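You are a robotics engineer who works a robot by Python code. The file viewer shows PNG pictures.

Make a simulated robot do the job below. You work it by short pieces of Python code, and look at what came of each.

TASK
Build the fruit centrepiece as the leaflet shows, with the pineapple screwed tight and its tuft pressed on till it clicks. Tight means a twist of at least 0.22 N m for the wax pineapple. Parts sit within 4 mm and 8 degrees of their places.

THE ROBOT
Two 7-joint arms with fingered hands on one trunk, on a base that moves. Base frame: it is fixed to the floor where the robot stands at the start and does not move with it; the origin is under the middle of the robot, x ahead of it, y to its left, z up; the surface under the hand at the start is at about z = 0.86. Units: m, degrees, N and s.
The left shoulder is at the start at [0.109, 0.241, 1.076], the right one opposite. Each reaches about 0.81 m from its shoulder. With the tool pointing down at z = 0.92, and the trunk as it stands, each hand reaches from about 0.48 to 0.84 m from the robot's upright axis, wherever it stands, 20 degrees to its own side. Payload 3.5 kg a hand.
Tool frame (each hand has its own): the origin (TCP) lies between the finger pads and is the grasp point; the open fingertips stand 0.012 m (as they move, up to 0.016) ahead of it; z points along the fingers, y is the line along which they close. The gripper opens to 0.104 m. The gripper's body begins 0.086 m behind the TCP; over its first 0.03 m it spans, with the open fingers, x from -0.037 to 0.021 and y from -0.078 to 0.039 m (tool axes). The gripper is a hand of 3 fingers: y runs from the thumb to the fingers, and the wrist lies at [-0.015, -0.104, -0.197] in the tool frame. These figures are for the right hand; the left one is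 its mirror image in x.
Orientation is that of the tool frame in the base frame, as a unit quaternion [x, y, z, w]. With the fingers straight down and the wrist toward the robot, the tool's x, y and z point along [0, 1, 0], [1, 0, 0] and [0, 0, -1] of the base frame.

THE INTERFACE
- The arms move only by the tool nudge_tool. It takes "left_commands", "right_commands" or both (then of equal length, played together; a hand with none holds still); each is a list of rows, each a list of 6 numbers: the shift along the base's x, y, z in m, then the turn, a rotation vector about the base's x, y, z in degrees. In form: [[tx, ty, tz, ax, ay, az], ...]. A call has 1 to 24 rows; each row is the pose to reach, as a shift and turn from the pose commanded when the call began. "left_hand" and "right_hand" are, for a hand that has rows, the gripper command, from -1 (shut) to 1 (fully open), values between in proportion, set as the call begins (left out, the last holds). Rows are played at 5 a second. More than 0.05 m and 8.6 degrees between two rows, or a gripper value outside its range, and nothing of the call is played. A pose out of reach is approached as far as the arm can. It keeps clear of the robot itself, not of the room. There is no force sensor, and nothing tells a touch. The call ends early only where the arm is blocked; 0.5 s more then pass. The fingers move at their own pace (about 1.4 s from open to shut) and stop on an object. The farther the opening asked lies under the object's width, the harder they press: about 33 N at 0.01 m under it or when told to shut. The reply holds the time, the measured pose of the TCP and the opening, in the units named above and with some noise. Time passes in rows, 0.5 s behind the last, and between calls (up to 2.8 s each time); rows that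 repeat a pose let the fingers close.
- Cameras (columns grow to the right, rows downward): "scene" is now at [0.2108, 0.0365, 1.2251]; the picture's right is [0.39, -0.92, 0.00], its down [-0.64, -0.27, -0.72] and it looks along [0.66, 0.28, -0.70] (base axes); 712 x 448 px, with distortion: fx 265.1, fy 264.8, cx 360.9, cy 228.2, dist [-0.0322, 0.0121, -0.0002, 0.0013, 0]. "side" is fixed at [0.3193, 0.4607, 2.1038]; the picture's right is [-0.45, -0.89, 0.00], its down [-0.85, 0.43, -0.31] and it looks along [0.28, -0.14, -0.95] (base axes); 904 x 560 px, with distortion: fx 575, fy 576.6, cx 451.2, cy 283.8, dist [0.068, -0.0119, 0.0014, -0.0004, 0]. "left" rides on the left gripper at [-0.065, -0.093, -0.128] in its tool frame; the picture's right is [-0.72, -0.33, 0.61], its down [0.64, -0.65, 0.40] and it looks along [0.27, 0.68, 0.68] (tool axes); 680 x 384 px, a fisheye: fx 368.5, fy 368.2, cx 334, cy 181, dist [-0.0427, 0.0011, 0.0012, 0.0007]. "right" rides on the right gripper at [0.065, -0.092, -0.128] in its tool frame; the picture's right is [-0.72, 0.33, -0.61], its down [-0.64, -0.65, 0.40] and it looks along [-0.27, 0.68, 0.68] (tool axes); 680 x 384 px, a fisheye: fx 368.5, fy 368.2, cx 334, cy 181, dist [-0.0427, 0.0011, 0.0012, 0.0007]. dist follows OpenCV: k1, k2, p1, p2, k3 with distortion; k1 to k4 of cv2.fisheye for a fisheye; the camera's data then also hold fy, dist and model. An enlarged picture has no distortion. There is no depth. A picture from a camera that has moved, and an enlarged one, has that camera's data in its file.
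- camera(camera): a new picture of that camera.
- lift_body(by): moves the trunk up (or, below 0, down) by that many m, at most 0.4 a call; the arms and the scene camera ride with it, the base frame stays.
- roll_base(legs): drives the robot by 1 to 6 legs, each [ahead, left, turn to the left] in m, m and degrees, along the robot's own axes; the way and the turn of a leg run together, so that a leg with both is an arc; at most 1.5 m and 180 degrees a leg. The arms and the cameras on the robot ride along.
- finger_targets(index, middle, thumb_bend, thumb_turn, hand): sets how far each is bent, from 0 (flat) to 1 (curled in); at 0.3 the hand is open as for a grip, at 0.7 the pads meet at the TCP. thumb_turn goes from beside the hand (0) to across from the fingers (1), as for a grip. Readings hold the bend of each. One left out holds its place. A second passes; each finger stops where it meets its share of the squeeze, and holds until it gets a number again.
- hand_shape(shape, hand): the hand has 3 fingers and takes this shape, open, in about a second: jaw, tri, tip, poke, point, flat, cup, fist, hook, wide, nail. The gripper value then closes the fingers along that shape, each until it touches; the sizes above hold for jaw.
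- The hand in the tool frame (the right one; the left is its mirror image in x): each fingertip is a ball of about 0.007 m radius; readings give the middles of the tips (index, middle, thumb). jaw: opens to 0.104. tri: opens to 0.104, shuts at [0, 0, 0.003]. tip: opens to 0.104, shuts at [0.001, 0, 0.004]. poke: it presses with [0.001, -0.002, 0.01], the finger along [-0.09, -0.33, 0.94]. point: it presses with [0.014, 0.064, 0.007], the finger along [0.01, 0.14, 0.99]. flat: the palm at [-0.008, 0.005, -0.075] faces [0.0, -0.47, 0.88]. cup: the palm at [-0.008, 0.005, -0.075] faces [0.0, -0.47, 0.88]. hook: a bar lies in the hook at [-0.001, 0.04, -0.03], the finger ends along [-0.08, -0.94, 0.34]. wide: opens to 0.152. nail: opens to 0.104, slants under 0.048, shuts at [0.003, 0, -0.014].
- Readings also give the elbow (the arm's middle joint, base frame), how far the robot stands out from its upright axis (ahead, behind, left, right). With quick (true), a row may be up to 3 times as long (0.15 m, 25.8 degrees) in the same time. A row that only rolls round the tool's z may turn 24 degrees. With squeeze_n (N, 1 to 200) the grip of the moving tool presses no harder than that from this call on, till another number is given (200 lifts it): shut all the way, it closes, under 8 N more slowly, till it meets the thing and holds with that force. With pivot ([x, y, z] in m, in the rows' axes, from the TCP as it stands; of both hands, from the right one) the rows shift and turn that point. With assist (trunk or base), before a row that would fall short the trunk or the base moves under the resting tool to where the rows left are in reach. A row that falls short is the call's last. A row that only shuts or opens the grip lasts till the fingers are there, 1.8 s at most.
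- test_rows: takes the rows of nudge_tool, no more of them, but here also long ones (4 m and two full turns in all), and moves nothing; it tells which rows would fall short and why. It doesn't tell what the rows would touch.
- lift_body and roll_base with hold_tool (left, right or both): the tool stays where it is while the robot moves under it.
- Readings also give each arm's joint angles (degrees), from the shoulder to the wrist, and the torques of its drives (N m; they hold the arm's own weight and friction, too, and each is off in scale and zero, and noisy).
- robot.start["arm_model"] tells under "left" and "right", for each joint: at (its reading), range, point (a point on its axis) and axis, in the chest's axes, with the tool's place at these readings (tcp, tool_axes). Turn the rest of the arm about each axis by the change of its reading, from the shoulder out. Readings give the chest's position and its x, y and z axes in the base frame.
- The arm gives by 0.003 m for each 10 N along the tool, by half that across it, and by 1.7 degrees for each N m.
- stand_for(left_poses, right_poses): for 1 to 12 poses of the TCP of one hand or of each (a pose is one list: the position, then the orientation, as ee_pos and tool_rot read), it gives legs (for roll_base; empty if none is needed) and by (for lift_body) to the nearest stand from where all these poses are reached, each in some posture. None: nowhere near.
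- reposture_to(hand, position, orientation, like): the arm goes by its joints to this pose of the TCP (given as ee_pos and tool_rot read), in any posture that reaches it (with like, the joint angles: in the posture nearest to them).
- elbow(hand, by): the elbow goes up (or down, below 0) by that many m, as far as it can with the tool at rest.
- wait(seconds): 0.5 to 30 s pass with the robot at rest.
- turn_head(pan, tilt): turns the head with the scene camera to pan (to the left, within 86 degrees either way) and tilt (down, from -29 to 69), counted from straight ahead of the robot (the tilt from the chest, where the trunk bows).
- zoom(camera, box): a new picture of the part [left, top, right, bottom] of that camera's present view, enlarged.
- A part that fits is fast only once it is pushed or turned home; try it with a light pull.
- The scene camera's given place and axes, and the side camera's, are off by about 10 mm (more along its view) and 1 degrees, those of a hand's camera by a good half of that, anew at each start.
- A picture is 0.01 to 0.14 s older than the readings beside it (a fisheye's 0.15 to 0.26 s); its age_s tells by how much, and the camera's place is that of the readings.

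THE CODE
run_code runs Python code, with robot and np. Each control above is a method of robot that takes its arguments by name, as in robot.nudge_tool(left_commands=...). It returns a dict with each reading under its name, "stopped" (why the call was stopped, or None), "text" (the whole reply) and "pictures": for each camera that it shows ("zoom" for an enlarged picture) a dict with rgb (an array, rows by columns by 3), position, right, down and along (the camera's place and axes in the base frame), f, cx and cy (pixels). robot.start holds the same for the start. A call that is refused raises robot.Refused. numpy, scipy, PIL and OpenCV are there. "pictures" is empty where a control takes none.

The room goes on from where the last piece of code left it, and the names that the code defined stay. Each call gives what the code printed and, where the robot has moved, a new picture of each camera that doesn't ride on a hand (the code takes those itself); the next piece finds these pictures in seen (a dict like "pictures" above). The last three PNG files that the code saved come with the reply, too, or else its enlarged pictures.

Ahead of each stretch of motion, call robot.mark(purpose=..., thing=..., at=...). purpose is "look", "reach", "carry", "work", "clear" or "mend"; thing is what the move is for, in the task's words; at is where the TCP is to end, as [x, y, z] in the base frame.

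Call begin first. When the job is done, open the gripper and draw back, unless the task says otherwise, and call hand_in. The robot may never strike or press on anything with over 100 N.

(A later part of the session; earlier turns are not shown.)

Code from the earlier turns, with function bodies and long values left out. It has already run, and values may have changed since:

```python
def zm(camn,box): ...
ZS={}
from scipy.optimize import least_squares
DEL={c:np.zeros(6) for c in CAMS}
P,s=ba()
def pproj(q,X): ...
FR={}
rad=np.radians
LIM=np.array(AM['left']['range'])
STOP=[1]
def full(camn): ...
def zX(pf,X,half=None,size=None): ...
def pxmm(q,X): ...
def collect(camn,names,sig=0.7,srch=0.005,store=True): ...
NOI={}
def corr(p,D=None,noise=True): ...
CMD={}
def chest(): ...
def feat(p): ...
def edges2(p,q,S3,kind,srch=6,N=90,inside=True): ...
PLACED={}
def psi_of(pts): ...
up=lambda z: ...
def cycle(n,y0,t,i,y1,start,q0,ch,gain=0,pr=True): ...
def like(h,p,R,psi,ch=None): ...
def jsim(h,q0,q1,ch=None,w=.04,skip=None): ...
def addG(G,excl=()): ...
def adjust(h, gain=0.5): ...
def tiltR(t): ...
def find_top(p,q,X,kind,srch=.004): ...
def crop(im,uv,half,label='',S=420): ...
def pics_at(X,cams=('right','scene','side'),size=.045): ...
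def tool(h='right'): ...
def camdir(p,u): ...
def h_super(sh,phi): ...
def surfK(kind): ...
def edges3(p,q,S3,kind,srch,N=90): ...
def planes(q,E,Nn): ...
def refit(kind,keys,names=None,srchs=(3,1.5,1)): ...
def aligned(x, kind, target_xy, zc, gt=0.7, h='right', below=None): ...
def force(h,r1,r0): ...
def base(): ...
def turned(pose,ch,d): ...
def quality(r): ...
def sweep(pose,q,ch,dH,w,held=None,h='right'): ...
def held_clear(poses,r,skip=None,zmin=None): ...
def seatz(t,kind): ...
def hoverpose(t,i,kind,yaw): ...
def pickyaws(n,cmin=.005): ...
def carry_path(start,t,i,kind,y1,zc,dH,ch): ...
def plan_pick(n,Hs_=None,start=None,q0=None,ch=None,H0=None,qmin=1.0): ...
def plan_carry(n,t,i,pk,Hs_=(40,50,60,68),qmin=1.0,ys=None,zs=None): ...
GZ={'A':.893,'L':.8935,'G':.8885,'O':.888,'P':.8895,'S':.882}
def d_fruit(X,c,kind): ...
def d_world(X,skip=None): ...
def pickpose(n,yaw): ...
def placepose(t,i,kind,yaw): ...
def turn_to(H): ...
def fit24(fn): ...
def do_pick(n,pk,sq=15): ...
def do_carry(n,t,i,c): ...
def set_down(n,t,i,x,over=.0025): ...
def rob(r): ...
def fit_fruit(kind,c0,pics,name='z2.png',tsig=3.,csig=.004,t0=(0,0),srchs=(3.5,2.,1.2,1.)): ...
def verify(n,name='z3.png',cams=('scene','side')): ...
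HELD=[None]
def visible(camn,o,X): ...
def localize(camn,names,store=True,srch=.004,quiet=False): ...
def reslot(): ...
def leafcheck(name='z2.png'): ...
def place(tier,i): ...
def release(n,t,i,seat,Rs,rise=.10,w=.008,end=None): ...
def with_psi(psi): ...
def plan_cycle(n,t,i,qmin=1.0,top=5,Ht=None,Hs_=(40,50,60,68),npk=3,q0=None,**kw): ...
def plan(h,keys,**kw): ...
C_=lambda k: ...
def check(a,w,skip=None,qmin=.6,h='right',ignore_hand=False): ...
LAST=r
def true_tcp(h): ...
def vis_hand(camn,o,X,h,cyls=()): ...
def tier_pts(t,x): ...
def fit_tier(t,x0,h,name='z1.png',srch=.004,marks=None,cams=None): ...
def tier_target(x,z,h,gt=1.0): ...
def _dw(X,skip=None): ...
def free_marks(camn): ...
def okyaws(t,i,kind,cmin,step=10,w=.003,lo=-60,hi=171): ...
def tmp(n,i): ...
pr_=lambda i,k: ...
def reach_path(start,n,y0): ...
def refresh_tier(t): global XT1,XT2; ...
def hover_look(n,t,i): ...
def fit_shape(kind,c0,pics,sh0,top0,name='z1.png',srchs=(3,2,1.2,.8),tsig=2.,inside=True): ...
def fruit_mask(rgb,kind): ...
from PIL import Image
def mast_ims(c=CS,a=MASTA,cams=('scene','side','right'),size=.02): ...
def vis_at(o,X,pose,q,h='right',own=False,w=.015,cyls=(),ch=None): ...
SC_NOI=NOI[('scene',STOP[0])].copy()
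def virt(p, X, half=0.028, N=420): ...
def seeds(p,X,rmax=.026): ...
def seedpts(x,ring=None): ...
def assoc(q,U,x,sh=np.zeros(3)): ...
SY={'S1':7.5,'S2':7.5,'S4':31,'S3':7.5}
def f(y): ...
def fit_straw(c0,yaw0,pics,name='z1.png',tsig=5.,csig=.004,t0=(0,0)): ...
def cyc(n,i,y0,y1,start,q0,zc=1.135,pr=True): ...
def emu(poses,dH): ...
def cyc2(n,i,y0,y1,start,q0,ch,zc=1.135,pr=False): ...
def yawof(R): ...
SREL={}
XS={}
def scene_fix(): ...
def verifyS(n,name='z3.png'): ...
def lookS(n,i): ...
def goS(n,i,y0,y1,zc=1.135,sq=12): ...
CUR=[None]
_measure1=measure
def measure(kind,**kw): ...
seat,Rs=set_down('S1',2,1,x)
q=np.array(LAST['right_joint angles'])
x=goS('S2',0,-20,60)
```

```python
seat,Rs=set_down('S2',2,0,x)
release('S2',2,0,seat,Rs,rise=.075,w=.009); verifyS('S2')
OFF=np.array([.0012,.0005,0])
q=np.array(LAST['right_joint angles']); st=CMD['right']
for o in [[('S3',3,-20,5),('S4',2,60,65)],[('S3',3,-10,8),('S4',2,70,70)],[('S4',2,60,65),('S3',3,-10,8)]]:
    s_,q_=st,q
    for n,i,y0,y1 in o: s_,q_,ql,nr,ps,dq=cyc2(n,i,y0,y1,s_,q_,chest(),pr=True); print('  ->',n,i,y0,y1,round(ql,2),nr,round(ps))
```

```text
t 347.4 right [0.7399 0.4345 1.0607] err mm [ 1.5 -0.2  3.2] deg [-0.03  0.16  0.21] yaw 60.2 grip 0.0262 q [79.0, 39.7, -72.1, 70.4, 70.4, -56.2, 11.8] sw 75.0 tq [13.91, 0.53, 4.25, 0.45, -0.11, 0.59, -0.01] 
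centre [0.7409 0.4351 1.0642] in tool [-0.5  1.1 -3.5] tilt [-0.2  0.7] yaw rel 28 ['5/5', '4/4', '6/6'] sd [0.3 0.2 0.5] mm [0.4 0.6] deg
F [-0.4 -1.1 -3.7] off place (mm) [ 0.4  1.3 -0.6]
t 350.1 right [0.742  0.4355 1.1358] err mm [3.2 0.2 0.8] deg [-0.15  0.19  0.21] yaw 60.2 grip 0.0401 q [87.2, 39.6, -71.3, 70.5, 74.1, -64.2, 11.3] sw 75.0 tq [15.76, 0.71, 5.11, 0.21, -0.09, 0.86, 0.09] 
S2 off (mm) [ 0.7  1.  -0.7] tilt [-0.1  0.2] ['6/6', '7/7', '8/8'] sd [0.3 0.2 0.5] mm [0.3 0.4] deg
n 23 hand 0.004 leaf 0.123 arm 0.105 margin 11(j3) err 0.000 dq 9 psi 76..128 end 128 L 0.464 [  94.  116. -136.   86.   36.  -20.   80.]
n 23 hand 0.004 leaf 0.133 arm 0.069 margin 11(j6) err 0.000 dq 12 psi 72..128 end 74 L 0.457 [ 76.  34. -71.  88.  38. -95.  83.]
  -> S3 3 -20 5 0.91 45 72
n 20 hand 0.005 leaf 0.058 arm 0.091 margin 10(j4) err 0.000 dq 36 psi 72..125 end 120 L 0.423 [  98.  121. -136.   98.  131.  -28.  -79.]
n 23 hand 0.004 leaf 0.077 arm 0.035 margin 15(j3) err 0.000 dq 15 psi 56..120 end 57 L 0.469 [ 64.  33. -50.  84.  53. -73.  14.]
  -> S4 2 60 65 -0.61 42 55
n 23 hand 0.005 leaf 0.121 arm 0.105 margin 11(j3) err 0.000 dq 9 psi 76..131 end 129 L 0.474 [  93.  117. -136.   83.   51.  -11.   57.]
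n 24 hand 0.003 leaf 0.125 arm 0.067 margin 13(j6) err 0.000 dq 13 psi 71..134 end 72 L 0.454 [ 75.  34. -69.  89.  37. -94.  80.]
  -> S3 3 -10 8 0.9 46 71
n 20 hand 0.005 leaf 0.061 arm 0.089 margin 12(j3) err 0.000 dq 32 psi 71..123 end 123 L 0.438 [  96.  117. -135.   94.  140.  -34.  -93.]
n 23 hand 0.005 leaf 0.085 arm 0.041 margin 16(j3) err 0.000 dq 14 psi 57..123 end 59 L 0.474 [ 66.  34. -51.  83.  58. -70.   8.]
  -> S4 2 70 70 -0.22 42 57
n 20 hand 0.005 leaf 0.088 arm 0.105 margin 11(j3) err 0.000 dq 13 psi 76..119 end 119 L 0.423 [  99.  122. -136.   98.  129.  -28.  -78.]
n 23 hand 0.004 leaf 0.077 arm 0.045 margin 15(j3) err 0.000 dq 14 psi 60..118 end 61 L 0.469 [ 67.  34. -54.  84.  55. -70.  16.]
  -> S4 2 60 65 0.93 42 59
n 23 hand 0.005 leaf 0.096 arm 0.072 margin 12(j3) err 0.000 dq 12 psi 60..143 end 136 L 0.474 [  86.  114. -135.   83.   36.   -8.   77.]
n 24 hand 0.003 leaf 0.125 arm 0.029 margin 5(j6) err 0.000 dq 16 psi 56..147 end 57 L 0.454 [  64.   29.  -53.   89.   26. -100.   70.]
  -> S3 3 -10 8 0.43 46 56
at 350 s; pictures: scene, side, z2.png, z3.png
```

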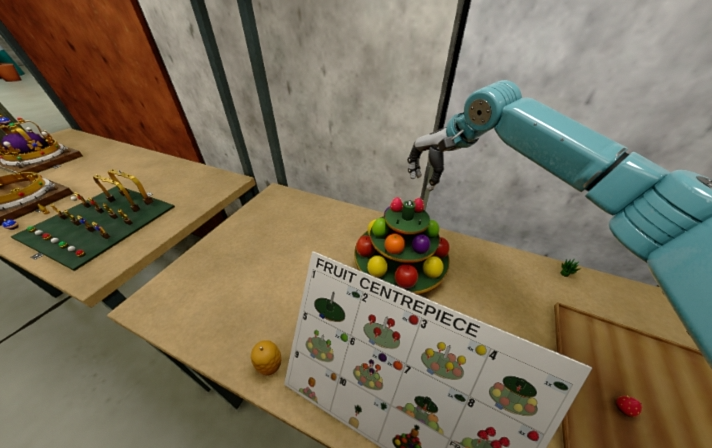

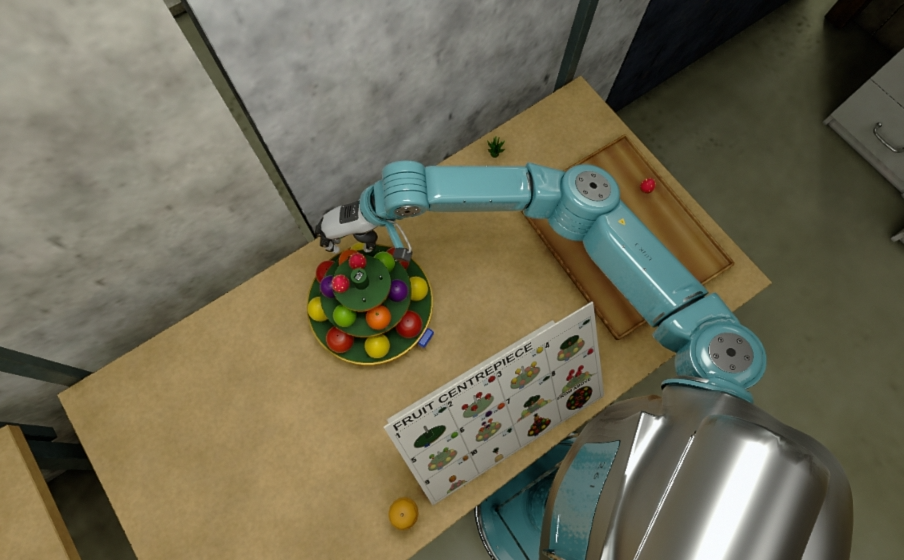

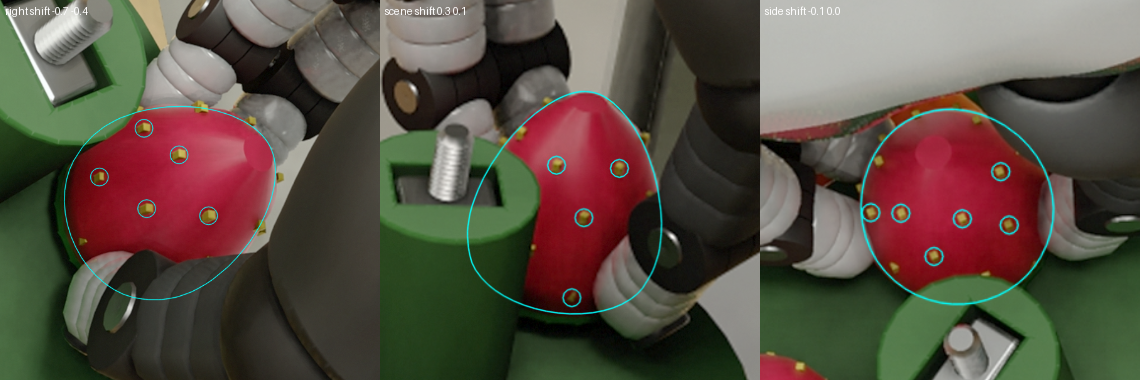

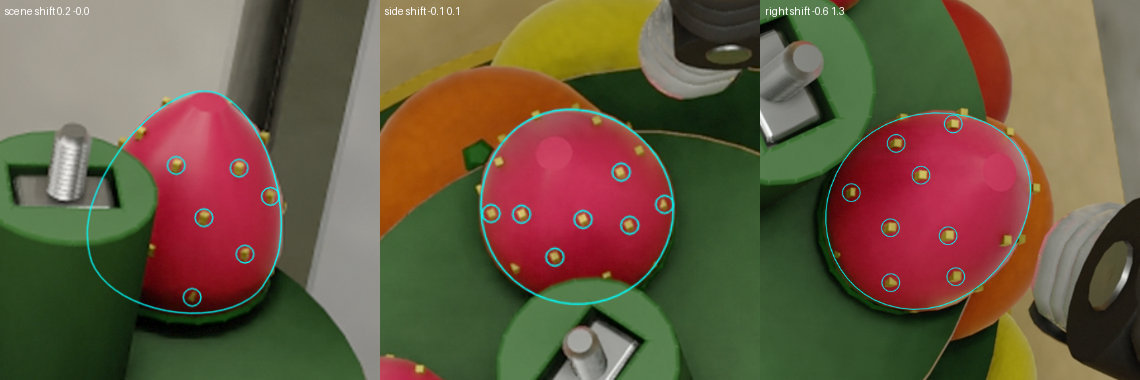

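```python
q=np.array(LAST['right_joint angles']); st=CMD['right']; ch=chest(); best=[]
for dH in (-17,-21,-25):
    s_,c_=turned(st,ch,dH); print('sweep',dH,round(sweep(st,q,ch,dH,.025),1))
    for (na,ia,ya,yb),(nb,ib,ys2,yb2) in [(('S3',3,0,3),('S4',2,(20,40,50,60),60)),(('S3',2,10,60),('S4',3,(0,20,40),3)),(('S4',2,50,60),('S3',3,(-10,0,10),3))]:
        s1,q1,ql1,n1,ps1,dq1=cyc2(na,ia,ya,yb,s_,q,c_)
        for y in ys2:
            s2,q2,ql2,n2,ps2,dq2=cyc2(nb,ib,y,yb2,s1,q1,c_); print(dH,na,ia,ya,'ql %.1f n %d dq %.0f |'%(ql1,n1,dq1),nb,ib,y,'ql %.1f n %d dq %.0f psi %.0f'%(ql2,n2,dq2,ps2))
```

```text
sweep -17 2.4
-17 S3 3 0 ql 1.6 n 42 dq 9 | S4 2 20 ql 1.3 n 41 dq 13 psi 67
-17 S3 3 0 ql 1.6 n 42 dq 9 | S4 2 40 ql 1.4 n 42 dq 16 psi 66
-17 S3 3 0 ql 1.6 n 42 dq 9 | S4 2 50 ql 1.1 n 42 dq 19 psi 67
-17 S3 3 0 ql 1.6 n 42 dq 9 | S4 2 60 ql 0.7 n 42 dq 23 psi 69
-17 S3 2 10 ql 1.4 n 45 dq 15 | S4 3 0 ql 0.9 n 42 dq 11 psi 74
-17 S3 2 10 ql 1.4 n 45 dq 15 | S4 3 20 ql 1.2 n 42 dq 13 psi 74
-17 S3 2 10 ql 1.4 n 45 dq 15 | S4 3 40 ql 1.3 n 41 dq 17 psi 71
-17 S4 2 50 ql 1.4 n 38 dq 12 | S3 3 -10 ql 1.4 n 46 dq 10 psi 71
-17 S4 2 50 ql 1.4 n 38 dq 12 | S3 3 0 ql 1.4 n 45 dq 10 psi 69
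-17 S4 2 50 ql 1.4 n 38 dq 12 | S3 3 10 ql 1.6 n 46 dq 14 psi 70
sweep -21 2.4
-21 S3 3 0 ql 1.5 n 41 dq 10 | S4 2 20 ql 1.2 n 41 dq 13 psi 69
-21 S3 3 0 ql 1.5 n 41 dq 10 | S4 2 40 ql 1.2 n 42 dq 14 psi 69
-21 S3 3 0 ql 1.5 n 41 dq 10 | S4 2 50 ql 1.2 n 42 dq 17 psi 70
-21 S3 3 0 ql 1.5 n 41 dq 10 | S4 2 60 ql 0.9 n 42 dq 21 psi 71
-21 S3 2 10 ql 1.2 n 44 dq 10 | S4 3 0 ql 1.2 n 42 dq 12 psi 75
-21 S3 2 10 ql 1.2 n 44 dq 10 | S4 3 20 ql 1.4 n 42 dq 12 psi 74
-21 S3 2 10 ql 1.2 n 44 dq 10 | S4 3 40 ql 1.4 n 41 dq 16 psi 72
-21 S4 2 50 ql 1.2 n 37 dq 11 | S3 3 -10 ql 1.5 n 46 dq 11 psi 74
-21 S4 2 50 ql 1.2 n 37 dq 11 | S3 3 0 ql 1.5 n 45 dq 12 psi 72
-21 S4 2 50 ql 1.2 n 37 dq 11 | S3 3 10 ql 1.5 n 46 dq 13 psi 73
sweep -25 2.4
-25 S3 3 0 ql 0.6 n 40 dq 11 | S4 2 20 ql 0.3 n 41 dq 14 psi 70
-25 S3 3 0 ql 0.6 n 40 dq 11 | S4 2 40 ql 0.3 n 42 dq 14 psi 70
-25 S3 3 0 ql 0.6 n 40 dq 11 | S4 2 50 ql 0.3 n 42 dq 16 psi 71
-25 S3 3 0 ql 0.6 n 40 dq 11 | S4 2 60 ql 0.3 n 42 dq 19 psi 72
-25 S3 2 10 ql 0.3 n 43 dq 11 | S4 3 0 ql 0.6 n 42 dq 14 psi 76
-25 S3 2 10 ql 0.3 n 43 dq 11 | S4 3 20 ql 0.6 n 42 dq 13 psi 75
-25 S3 2 10 ql 0.3 n 43 dq 11 | S4 3 40 ql 0.6 n 41 dq 15 psi 74
-25 S4 2 50 ql 0.3 n 36 dq 12 | S3 3 -10 ql 0.6 n 46 dq 13 psi 76
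-25 S4 2 50 ql 0.3 n 36 dq 12 | S3 3 0 ql 0.6 n 45 dq 13 psi 75
-25 S4 2 50 ql 0.3 n 36 dq 12 | S3 3 10 ql 0.6 n 46 dq 13 psi 75
at 350 s; pictures: none, as the robot has not moved
```

```python
verifyS('S1',name=None)
def loc_scene(pins=None,seedn=None,camn='scene',sp=.002,sr=.25):
    global SC_NOI
    NOI.pop((camn,STOP[0]),None); o=corr(full(camn))['position']; pins=free_marks(camn) if pins is None else pins
    g,_=collect(camn,[n for n in pins if n=='pp' or visible(camn,o,P[n])],srch=.004); obs=[(ZS[k],P[n][None],u[None],.2) for k,n,u,_ in g]; pf=full(camn)
    for n in (seedn if seedn is not None else [n for n in XS if n in PLACED]):
        p=zX(pf,XS[n][:3],size=.034)
        if p is None: continue
        U=seeds(p,XS[n][:3]); q=corr(p)
        if len(U)<2: continue
        j,e=assoc(q,U,XS[n]); X=seedpts(XS[n])[0][j]; k=e<3.5; 
        if k.sum()>=2: obs.append((p,X[k],U[k],.2*np.sqrt(k.sum())))
    def res(d): return [((pproj(corr(p,{camn:DEL[camn]+d},False),X)-U)/pxmm(corr(p),X[0])/s_).ravel() for p,X,U,s_ in obs]
    sg=np.array([sp]*3+[rad(sr)]*3)
    s=least_squares(lambda d:np.r_[np.concatenate(res(d)),d/sg],np.zeros(6),x_scale=sg,loss='soft_l1'); s=least_squares(lambda d:np.r_[rob(np.concatenate(res(d))),d/sg],s.x,x_scale=sg)
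    NOI[camn,STOP[0]]=s.x
    if camn=='scene': SC_NOI=s.x.copy()
    print(camn,'shift',(s.x[:3]*1000).round(1),np.degrees(s.x[3:]).round(2),[n for _,n,_,_ in g],[float(round(np.sqrt((r**2).mean())*o_[3],2)) for r,o_ in zip(res(s.x),obs)])
loc_scene(['v2','v3','pp'])
p,R=pickpose('S3',0); robot.mark(purpose='reach',thing='strawberry',at=p.tolist())
turn_to(base()[2]-18); loc_scene(['v2','v3','pp'])
print(cyc2('S3',3,0,3,CMD['right'],np.array(LAST['right_joint angles']),chest(),pr=True)[2:])
```

```text
S1 off (mm) [ 0.   0.1 -1.1] tilt [-0.2  0.2] ['9/9', '10/10', '8/8'] sd [0.3 0.2 0.4] mm [0.3 0.3] deg
scene shift [-0.5  0.2  0.4] [ 0.   -0.02  0.01] ['v2', 'v3', 'pp'] [0.74, 0.53, 0.01, 0.08, 0.09]
turned to [0.0957, 0.1969, 24.0] t 351.3  
scene shift [-0.1  0.   0.2] [-0.01  0.04  0.01] ['v2', 'v3', 'pp'] [0.76, 0.6, 0.01, 0.08, 0.06]
n 19 hand 0.005 leaf 0.157 arm 0.161 margin 43(j4) err 0.000 dq 7 psi 76..129 end 129 L 0.492 [ 54.  89. -96.  76.  77.  -9.  30.]
n 24 hand 0.004 leaf 0.121 arm 0.068 margin 20(j6) err 0.000 dq 9 psi 74..128 end 74 L 0.534 [ 83.   4. -77.  58.  39. -84.  74.]
(np.float64(1.6480302981537467), 42, np.float64(73.9005149735297), np.float64(8.971111998914516))
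at 351 s; pictures: scene, side, 1554_zoom.png, 1556_zoom.png, 1557_zoom.png
```

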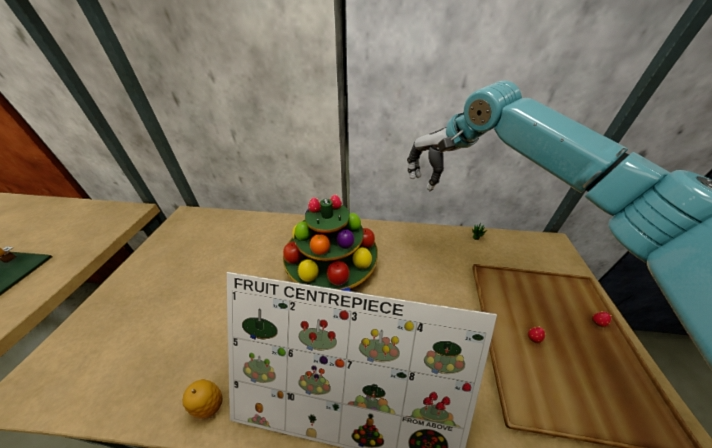

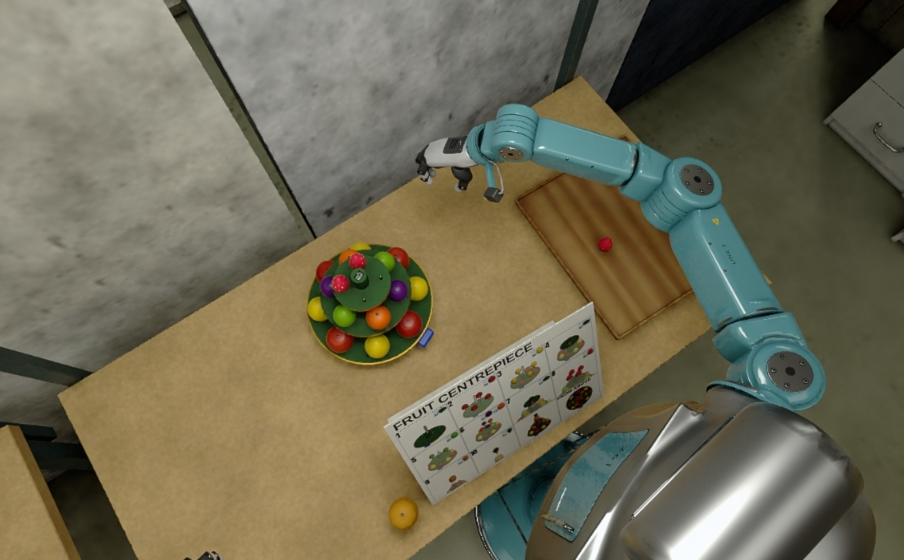

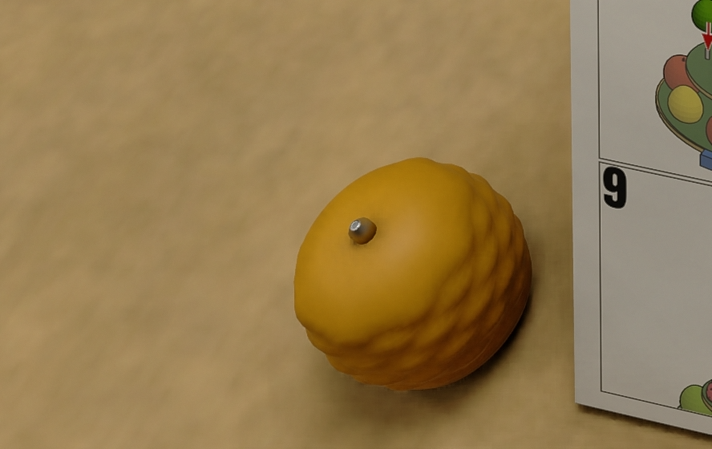

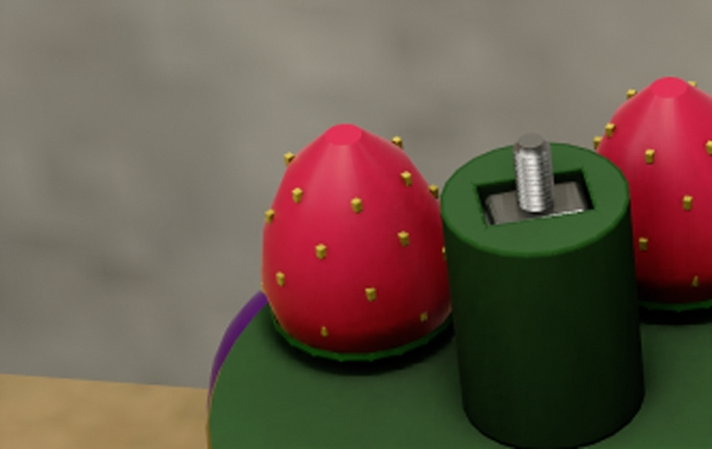

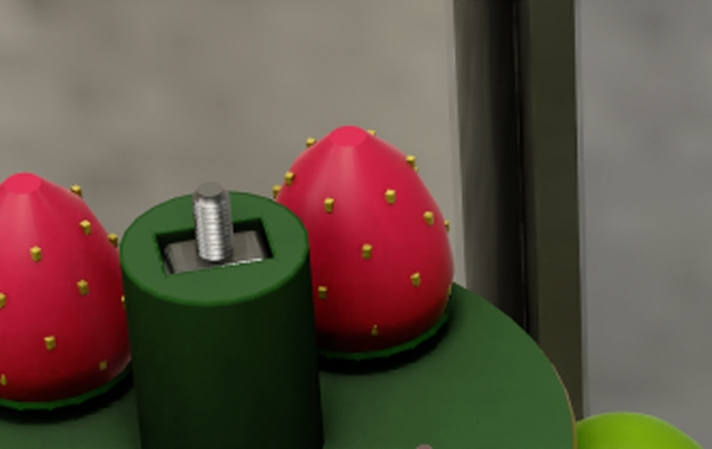

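```python
refresh_tier(2); loc_scene(['v2','v3','pp'])
x_,ne,sd=fit_straw(FR['S3'],SY['S3'],pics_at(FR['S3'],('scene',),size=.034),None); print((x_[:3]-FR['S3'])*1000,np.degrees(x_[3:]),ne)
def scene_fix(): loc_scene(free_marks('scene')+['pp'])
x=goS('S3',3,0,3)
```

```text
tier moved [ 0.15 -0.  ] turn 1.58 ['v2', 'v3']
scene shift [-0.1  0.1  0.2] [-0.    0.05  0.01] ['v2', 'v3', 'pp'] [0.1, 0.04, 0.01, 0.07, 0.06]
[ 1.1768 -1.9408 -1.7225] [-0.0239  0.0976  6.0256] ['8/8']
n 19 hand 0.005 leaf 0.157 arm 0.161 margin 43(j4) err 0.000 dq 7 psi 76..129 end 129 L 0.492 [ 54.  89. -96.  76.  77.  -9.  30.]
t 355.5 right [ 0.6832 -0.2598  0.8829] err mm [-1.4 -0.3  0.9] deg [ 0.08  0.08 -0.16] yaw -0.2 grip 0.0491 q [53.4, 88.3, -96.0, 75.8, 78.9, -9.2, 28.7] sw 127.0 tq [5.58, 8.38, 3.77, -1.75, -0.18, 0.79, 0.12] 
grip 0.026 [[0.0061, 0.0186, 0.004], [-0.0111, 0.0182, 0.0044], [0.0, -0.0231, 0.0025]]
centre [ 0.6824 -0.2621  0.8857] in tool [-2.6 -1.  -2.7] tilt [-0.1  1. ] yaw rel 5 ['5/6', '7/7', '8/8'] sd [0.3 0.4 0.7] mm [0.4 0.4] deg
moved by [-1.7 -1.4 -0.2]
n 23 hand 0.009 leaf 0.121 arm 0.081 margin 20(j6) err 0.000 dq 9 psi 74..128 end 74 L 0.533 [ 85.   4. -76.  59.  40. -86.  73.]
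t 362.7 right [0.6947 0.4087 1.0861] err mm [ 0.1 -0.3  0.6] deg [-0.15 -0.33 -0.08] yaw 2.9 grip 0.024 q [84.9, 3.9, -75.8, 59.2, 39.6, -86.3, 73.1] sw 74.0 tq [17.39, -0.03, 3.77, 1.1, -0.65, 0.41, 0.16] 
scene shift [-0.1 -0.1  0.3] [-0.02  0.02 -0.01] ['v2', 'pp'] [0.07, 0.0, 0.07]
right shift [ 0.3 -0.5  0.2] [0.01 0.01 0.  ] pins {'v2': 1.9}
centre [0.6922 0.4068 1.0901] in tool [-1.8 -2.6 -4. ] tilt [-1.3  0.1] yaw rel 5 ['6/8', '3/3', '0/1'] sd [0.7 0.4 0.6] mm [0.5 0.6] deg
hole - pin (mm) [-2.  -1.4 12.6]
at 363 s; pictures: scene, side, z2.png, z1.png
```

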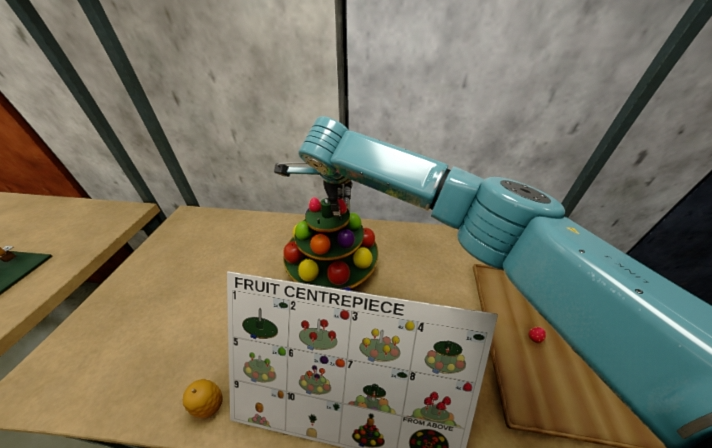

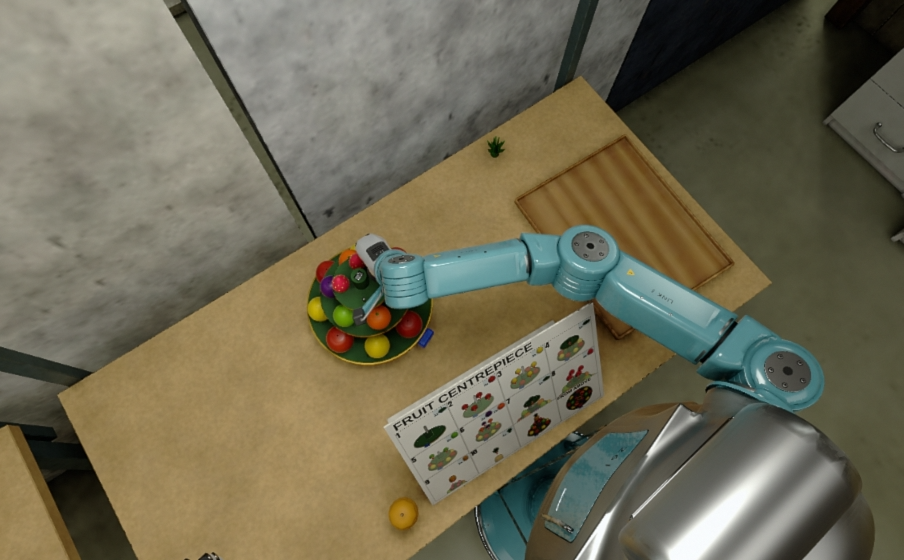

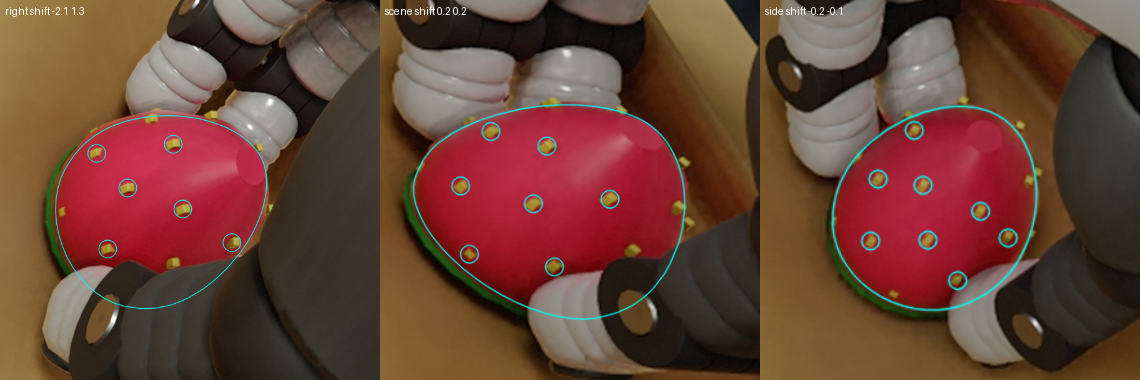

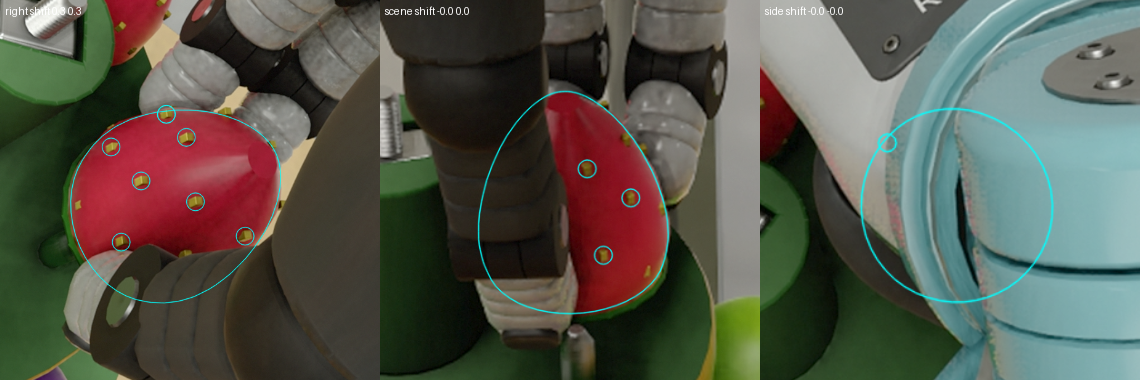

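```python
HELD[0]=.019; loc_scene(['v2'],seedn=['S1'],camn='right',sp=.0015,sr=.15); HELD[0]=None
x1=measure('S',off=(-.0018,-.002,-.004),name=None); print((x1[:3]-x[:3])*1000)
if np.abs(x1[:3]-x[:3]).max()<.002: x=x1
seat,Rs=set_down('S3',2,3,x)
release('S3',2,3,seat,Rs,rise=.075,w=.009); verifyS('S3')
for y0 in (20,30,40): print(y0,cyc2('S4',2,y0,60,CMD['right'],np.array(LAST['right_joint angles']),chest(),pr=True)[2:])
```

```text
right shift [-0.2 -1.9  1.4] [0.05 0.01 0.02] ['v2'] [0.1, 0.72]
centre [0.6945 0.4074 1.0889] in tool [-1.3 -0.2 -2.8] tilt [-1.   0.3] yaw rel 4 ['6/7', '3/3', '0/1'] sd [0.4 0.3 0.4] mm [0.5 0.6] deg
[ 2.3175  0.5666 -1.2206]
t 364.6 right [0.6957 0.4103 1.061 ] err mm [-0.8  0.1  3.1] deg [-0.15 -0.12  0.08] yaw 3.1 grip 0.024 q [83.0, 4.4, -78.1, 59.1, 39.4, -82.8, 75.3] sw 77.0 tq [15.32, -0.82, 3.13, 0.37, -0.28, 0.52, 0.04] 
centre [0.6936 0.408  1.0637] in tool [-2.1 -2.2 -2.7] tilt [0.4 0.2] yaw rel 5 ['5/5', '3/3', '0/0'] sd [0.8 0.4 0.7] mm [0.5 0.6] deg
F [ 2.5  3.7 -4. ] off place (mm) [-0.5  0.2 -1.3]
t 367.1 right [0.6931 0.4092 1.1367] err mm [-1.9 -0.9  1.3] deg [-0.16  0.04  0.  ] yaw 3.0 grip 0.0397 q [89.5, 4.1, -73.4, 60.1, 42.6, -90.1, 71.4] sw 75.0 tq [17.71, -0.92, 4.19, 0.34, -0.6, 0.45, 0.1] 
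S3 off (mm) [ 0.5  0.1 -0.9] tilt [ 0.2 -0. ] ['8/12', '1/1', '8/8'] sd [0.3 0.2 0.5] mm [0.3 0.4] deg
n 19 hand 0.005 leaf 0.041 arm 0.097 margin 15(j4) err 0.000 dq 12 psi 73..124 end 124 L 0.379 [ 53.  91. -96. 110.  15. -22.  79.]
n 23 hand 0.002 leaf 0.057 arm 0.058 margin 16(j4) err 0.000 dq 13 psi 67..123 end 67 L 0.538 [ 80.   7. -69.  56.  61. -61.  11.]
20 (np.float64(1.289977989558307), 41, np.float64(66.80289086556891), np.float64(12.605329595672387))
n 20 hand 0.005 leaf 0.043 arm 0.098 margin 17(j4) err 0.000 dq 11 psi 73..125 end 125 L 0.392 [ 54.  92. -97. 107.  28. -13.  58.]
n 23 hand 0.002 leaf 0.061 arm 0.058 margin 18(j4) err 0.000 dq 13 psi 67..124 end 67 L 0.538 [ 80.   7. -69.  56.  61. -61.  11.]
30 (np.float64(1.3566239939139104), 42, np.float64(66.85434498918191), np.float64(12.930905406651021))
n 20 hand 0.005 leaf 0.047 arm 0.098 margin 19(j4) err 0.000 dq 16 psi 73..125 end 125 L 0.406 [ 47.  91. -89. 103.  76.  -8.   2.]
n 23 hand 0.002 leaf 0.064 arm 0.058 margin 21(j4) err 0.000 dq 9 psi 67..124 end 67 L 0.538 [ 80.   7. -69.  56.  61. -61.  11.]
40 (np.float64(1.3566239939139104), 42, np.float64(66.52872746616755), np.float64(15.559795653675831))
at 367 s; pictures: scene, side, z2.png, z3.png
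```

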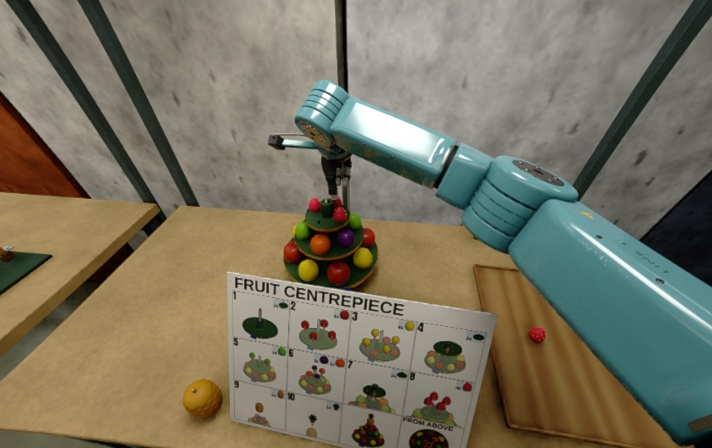

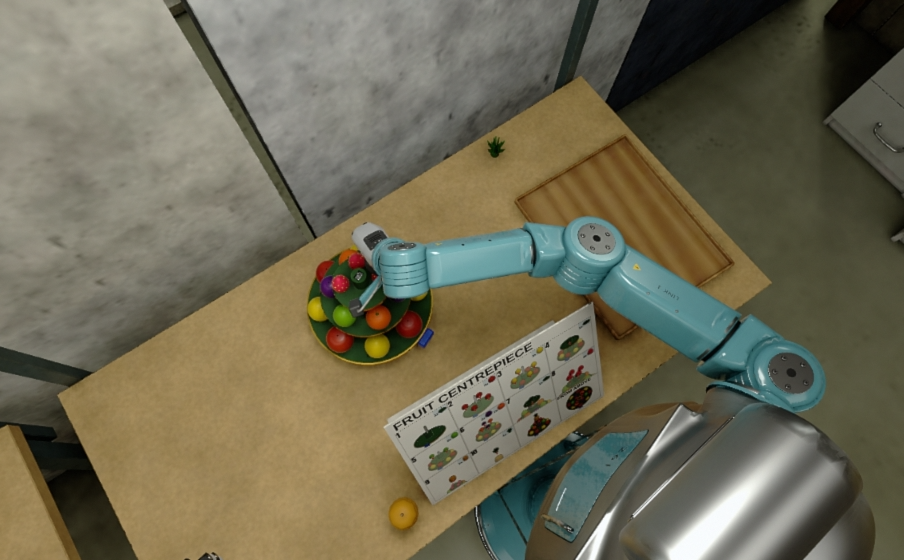

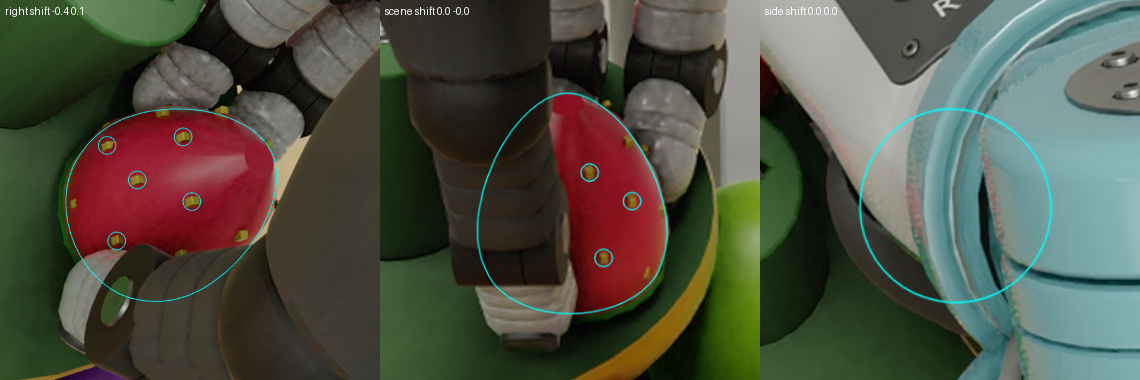

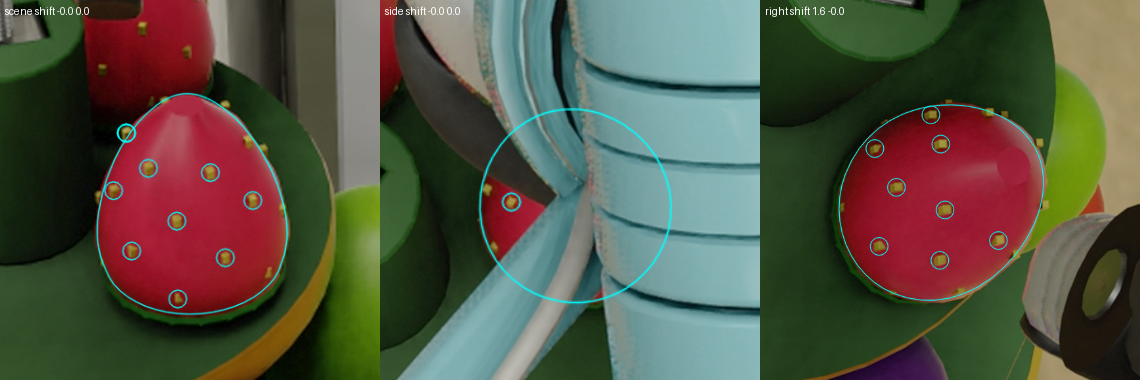

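```python
print(cyc2('S4',2,28,68,CMD['right'],np.array(LAST['right_joint angles']),chest(),pr=True)[2:])
n='S4'; CUR[0]=n; H=base()[2]; SREL[n]=SY[n]-28
do_pick(n,dict(y=28,H=H),sq=12)
xg=measure('S',off=(-OFF[0],-OFF[1],GZ['S']-FR[n][2]),name='z2.png'); print('moved by',((xg[:3]-FR[n])*1000).round(1))
assert np.degrees(np.abs(xg[3:]).max())<8
refresh_tier(2)
for m in ('S1','S2','S3'):
    x_,ne,sd=fit_straw(PLACED[m],np.degrees(XS[m][5]),pics_at(PLACED[m],('scene','side'),size=.034),None); XS[m]=x_; print(m,((x_[:3]-PLACED[m])*1000).round(1),ne)
do_carry(n,2,2,dict(y=68,H=H,zc=1.135,pk=dict(H=H))); x=lookS(n,2)
```

```text
n 20 hand 0.005 leaf 0.042 arm 0.098 margin 17(j4) err 0.000 dq 11 psi 73..125 end 125 L 0.389 [ 54.  92. -98. 108.  24. -15.  63.]
n 23 hand 0.004 leaf 0.061 arm 0.060 margin 18(j4) err 0.000 dq 13 psi 66..124 end 66 L 0.546 [ 80.   6. -68.  52.  68. -60.  -2.]
(np.float64(1.400970300513973), 42, np.float64(65.99844258461003), np.float64(13.279753211367968))
n 20 hand 0.005 leaf 0.042 arm 0.098 margin 17(j4) err 0.000 dq 11 psi 73..125 end 125 L 0.389 [ 54.  92. -98. 108.  24. -15.  63.]
t 371.5 right [ 0.5986 -0.0944  0.8823] err mm [-2.3 -1.6  0.3] deg [-0.16 -0.04 -0.01] yaw 28.0 grip 0.0493 q [54.9, 92.2, -98.4, 108.1, 23.1, -14.7, 64.3] sw 122.0 tq [4.81, 6.34, 3.74, 0.07, -0.23, 0.51, 0.11] 
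grip 0.0254 [[0.006, 0.0196, 0.0047], [-0.0106, 0.0189, 0.0042], [-0.0004, -0.021, 0.0029]]
centre [ 0.6001 -0.0956  0.8865] in tool [-1.8  0.6 -4.3] tilt [-1.   0.3] yaw rel 0 ['7/7', '8/8', '7/7'] sd [0.3 0.3 0.6] mm [0.3 0.4] deg
moved by [-1.  -1.5  0.7]
tier moved [ 0.24 -0.11] turn 0.39 ['v2']
S1 [ 0.6  0.2 -0.9] ['9/9', '10/10']
S2 [ 0.8  1.  -1. ] ['6/10', '7/7']
S3 [ 0.   0.4 -1. ] ['8/13', '9/9']
n 22 hand 0.010 leaf 0.061 arm 0.072 margin 18(j4) err 0.000 dq 13 psi 66..124 end 66 L 0.543 [ 82.   7. -67.  54.  69. -63.  -1.]
t 377.9 right [0.665  0.4542 1.0859] err mm [-1.4 -1.   0.4] deg [ 0.29 -0.29  0.1 ] yaw 68.1 grip 0.0245 q [82.7, 7.7, -68.9, 55.5, 69.6, -62.0, -0.2] sw 69.0 tq [17.55, -0.05, 4.0, 1.87, -0.04, 0.86, 0.16] 
scene shift [-0.1 -0.3  0.4] [-0.05  0.01 -0.02] ['pp'] [0.0, 0.72, 0.62, 0.09]
right no pins
centre [0.6659 0.454  1.0902] in tool [-0.9  0.1 -4.3] tilt [-1.3 -0.8] yaw rel 0 ['7/8', '7/8', '7/7'] sd [0.3 0.2 0.4] mm [0.3 0.4] deg
hole - pin (mm) [-1.2 -0.7 12.6]
at 378 s; pictures: scene, side, z2.png, z1.png
```

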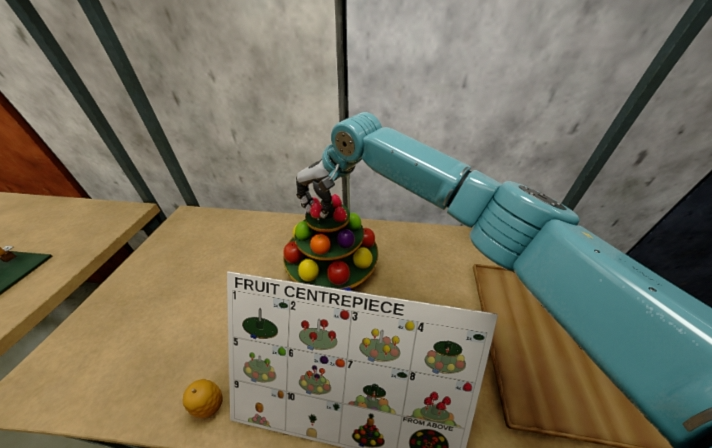

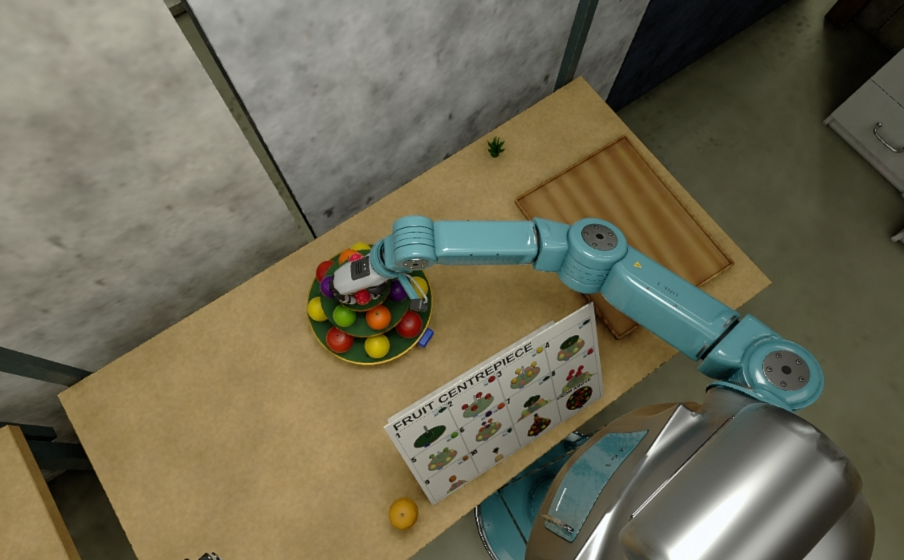

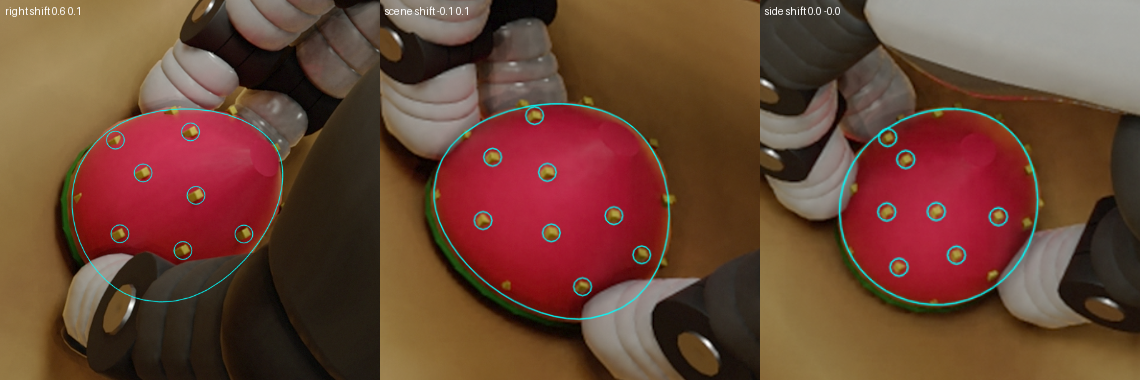

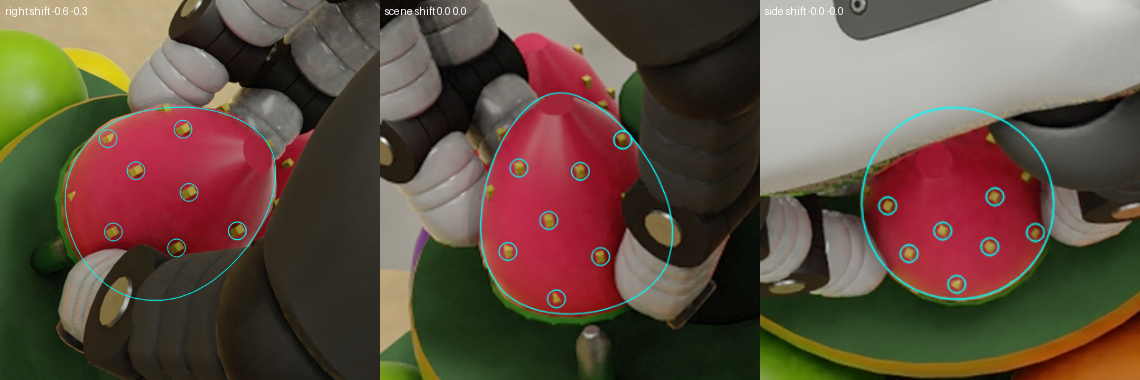

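```python
seat,Rs=set_down('S4',2,2,x)
pf=full('scene')
z=zm('scene',[225,375,365,448]); Image.fromarray(z['rgb']).save('z1.png')
z=zm('side',[405,455,545,510]); Image.fromarray(z['rgb']).save('z3.png')
```

```text
t 379.8 right [0.6666 0.456  1.0596] err mm [-1.1  0.4  1.7] deg [-0.03 -0.28 -0.02] yaw 68.0 grip 0.0247 q [80.6, 7.3, -70.7, 53.1, 70.6, -58.2, -1.7] sw 71.0 tq [16.18, -0.64, 3.12, 1.43, 0.06, 0.42, 0.1] 
centre [0.6672 0.4552 1.0641] in tool [-0.8 -0.5 -4.5] tilt [-0.6 -0.4] yaw rel 0 ['6/6', '7/8', '7/7'] sd [0.3 0.2 0.5] mm [0.4 0.4] deg
F [ 0.4  1.3 -2.3] off place (mm) [-0.1  0.9 -1. ]
at 380 s; pictures: scene, side, z2.png, z1.png, z3.png
```

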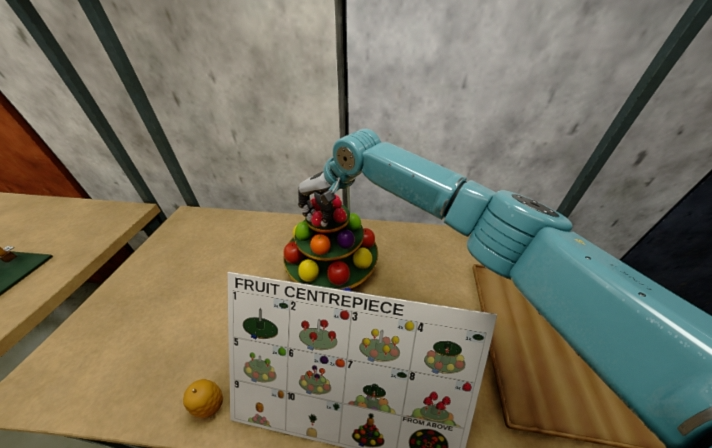

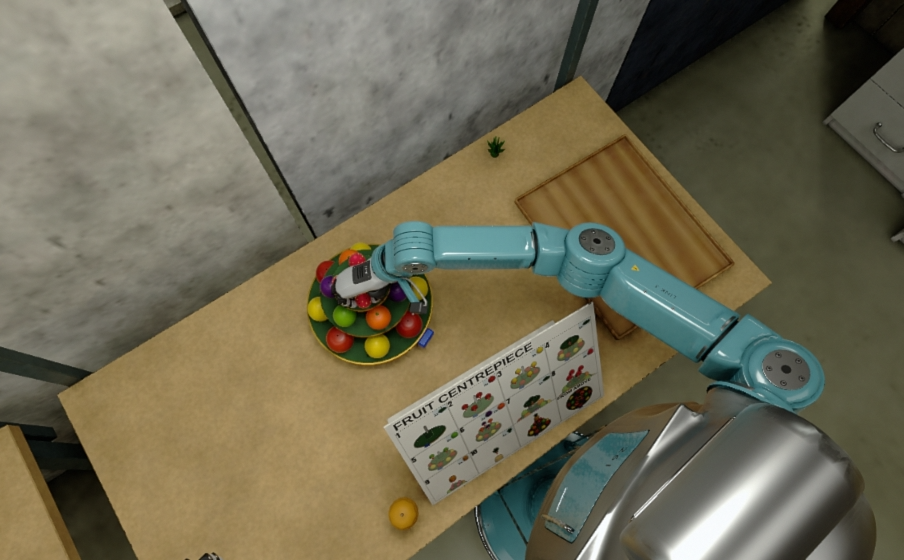

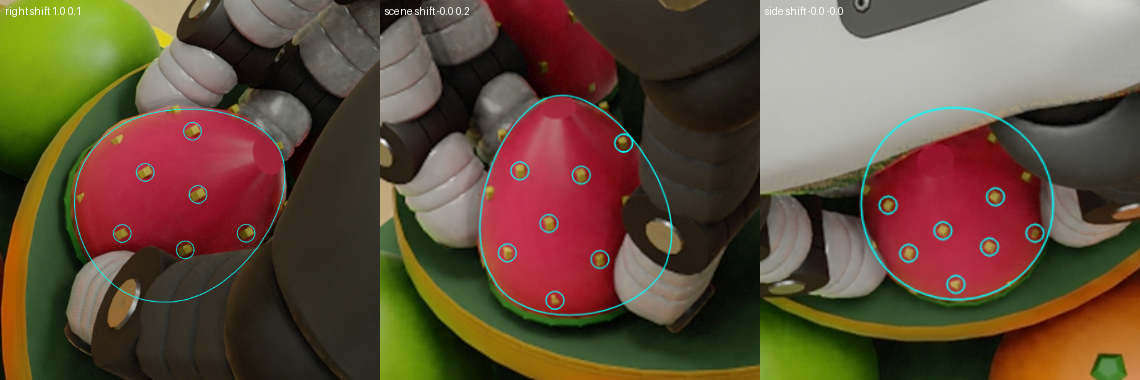

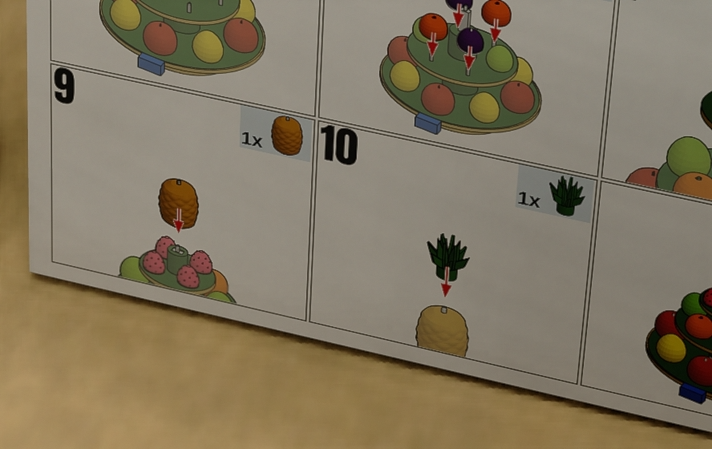

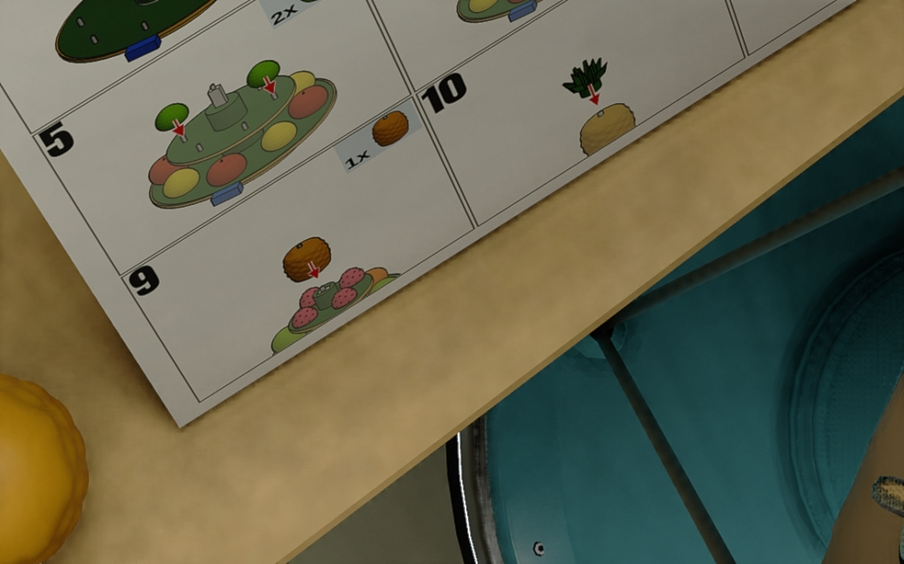

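```python
release('S4',2,2,seat,Rs,rise=.10,w=.009); verifyS('S4')
print(LIM)
```

```text
t 382.5 right [0.6665 0.4555 1.1625] err mm [-1.2 -0.1  2.1] deg [-0.14 -0.26 -0.01] yaw 68.0 grip 0.0409 q [90.1, 6.1, -65.9, 52.0, 73.5, -68.6, -1.4] sw 68.0 tq [18.4, -0.65, 4.04, 0.93, 0.02, 0.9, 0.09] 
S4 off (mm) [ 0.3  0.5 -1.2] tilt [-0.3  0.3] ['8/13', '9/9', '6/7'] sd [0.3 0.2 0.5] mm [0.3 0.4] deg
[[ -66.  170.]
 [ -23.  147.]
 [-147.  147.]
 [   2.  144.]
 [-164.  164.]
 [-115.  115.]
 [-172.  172.]]
at 383 s; pictures: scene, side, z3.png
```

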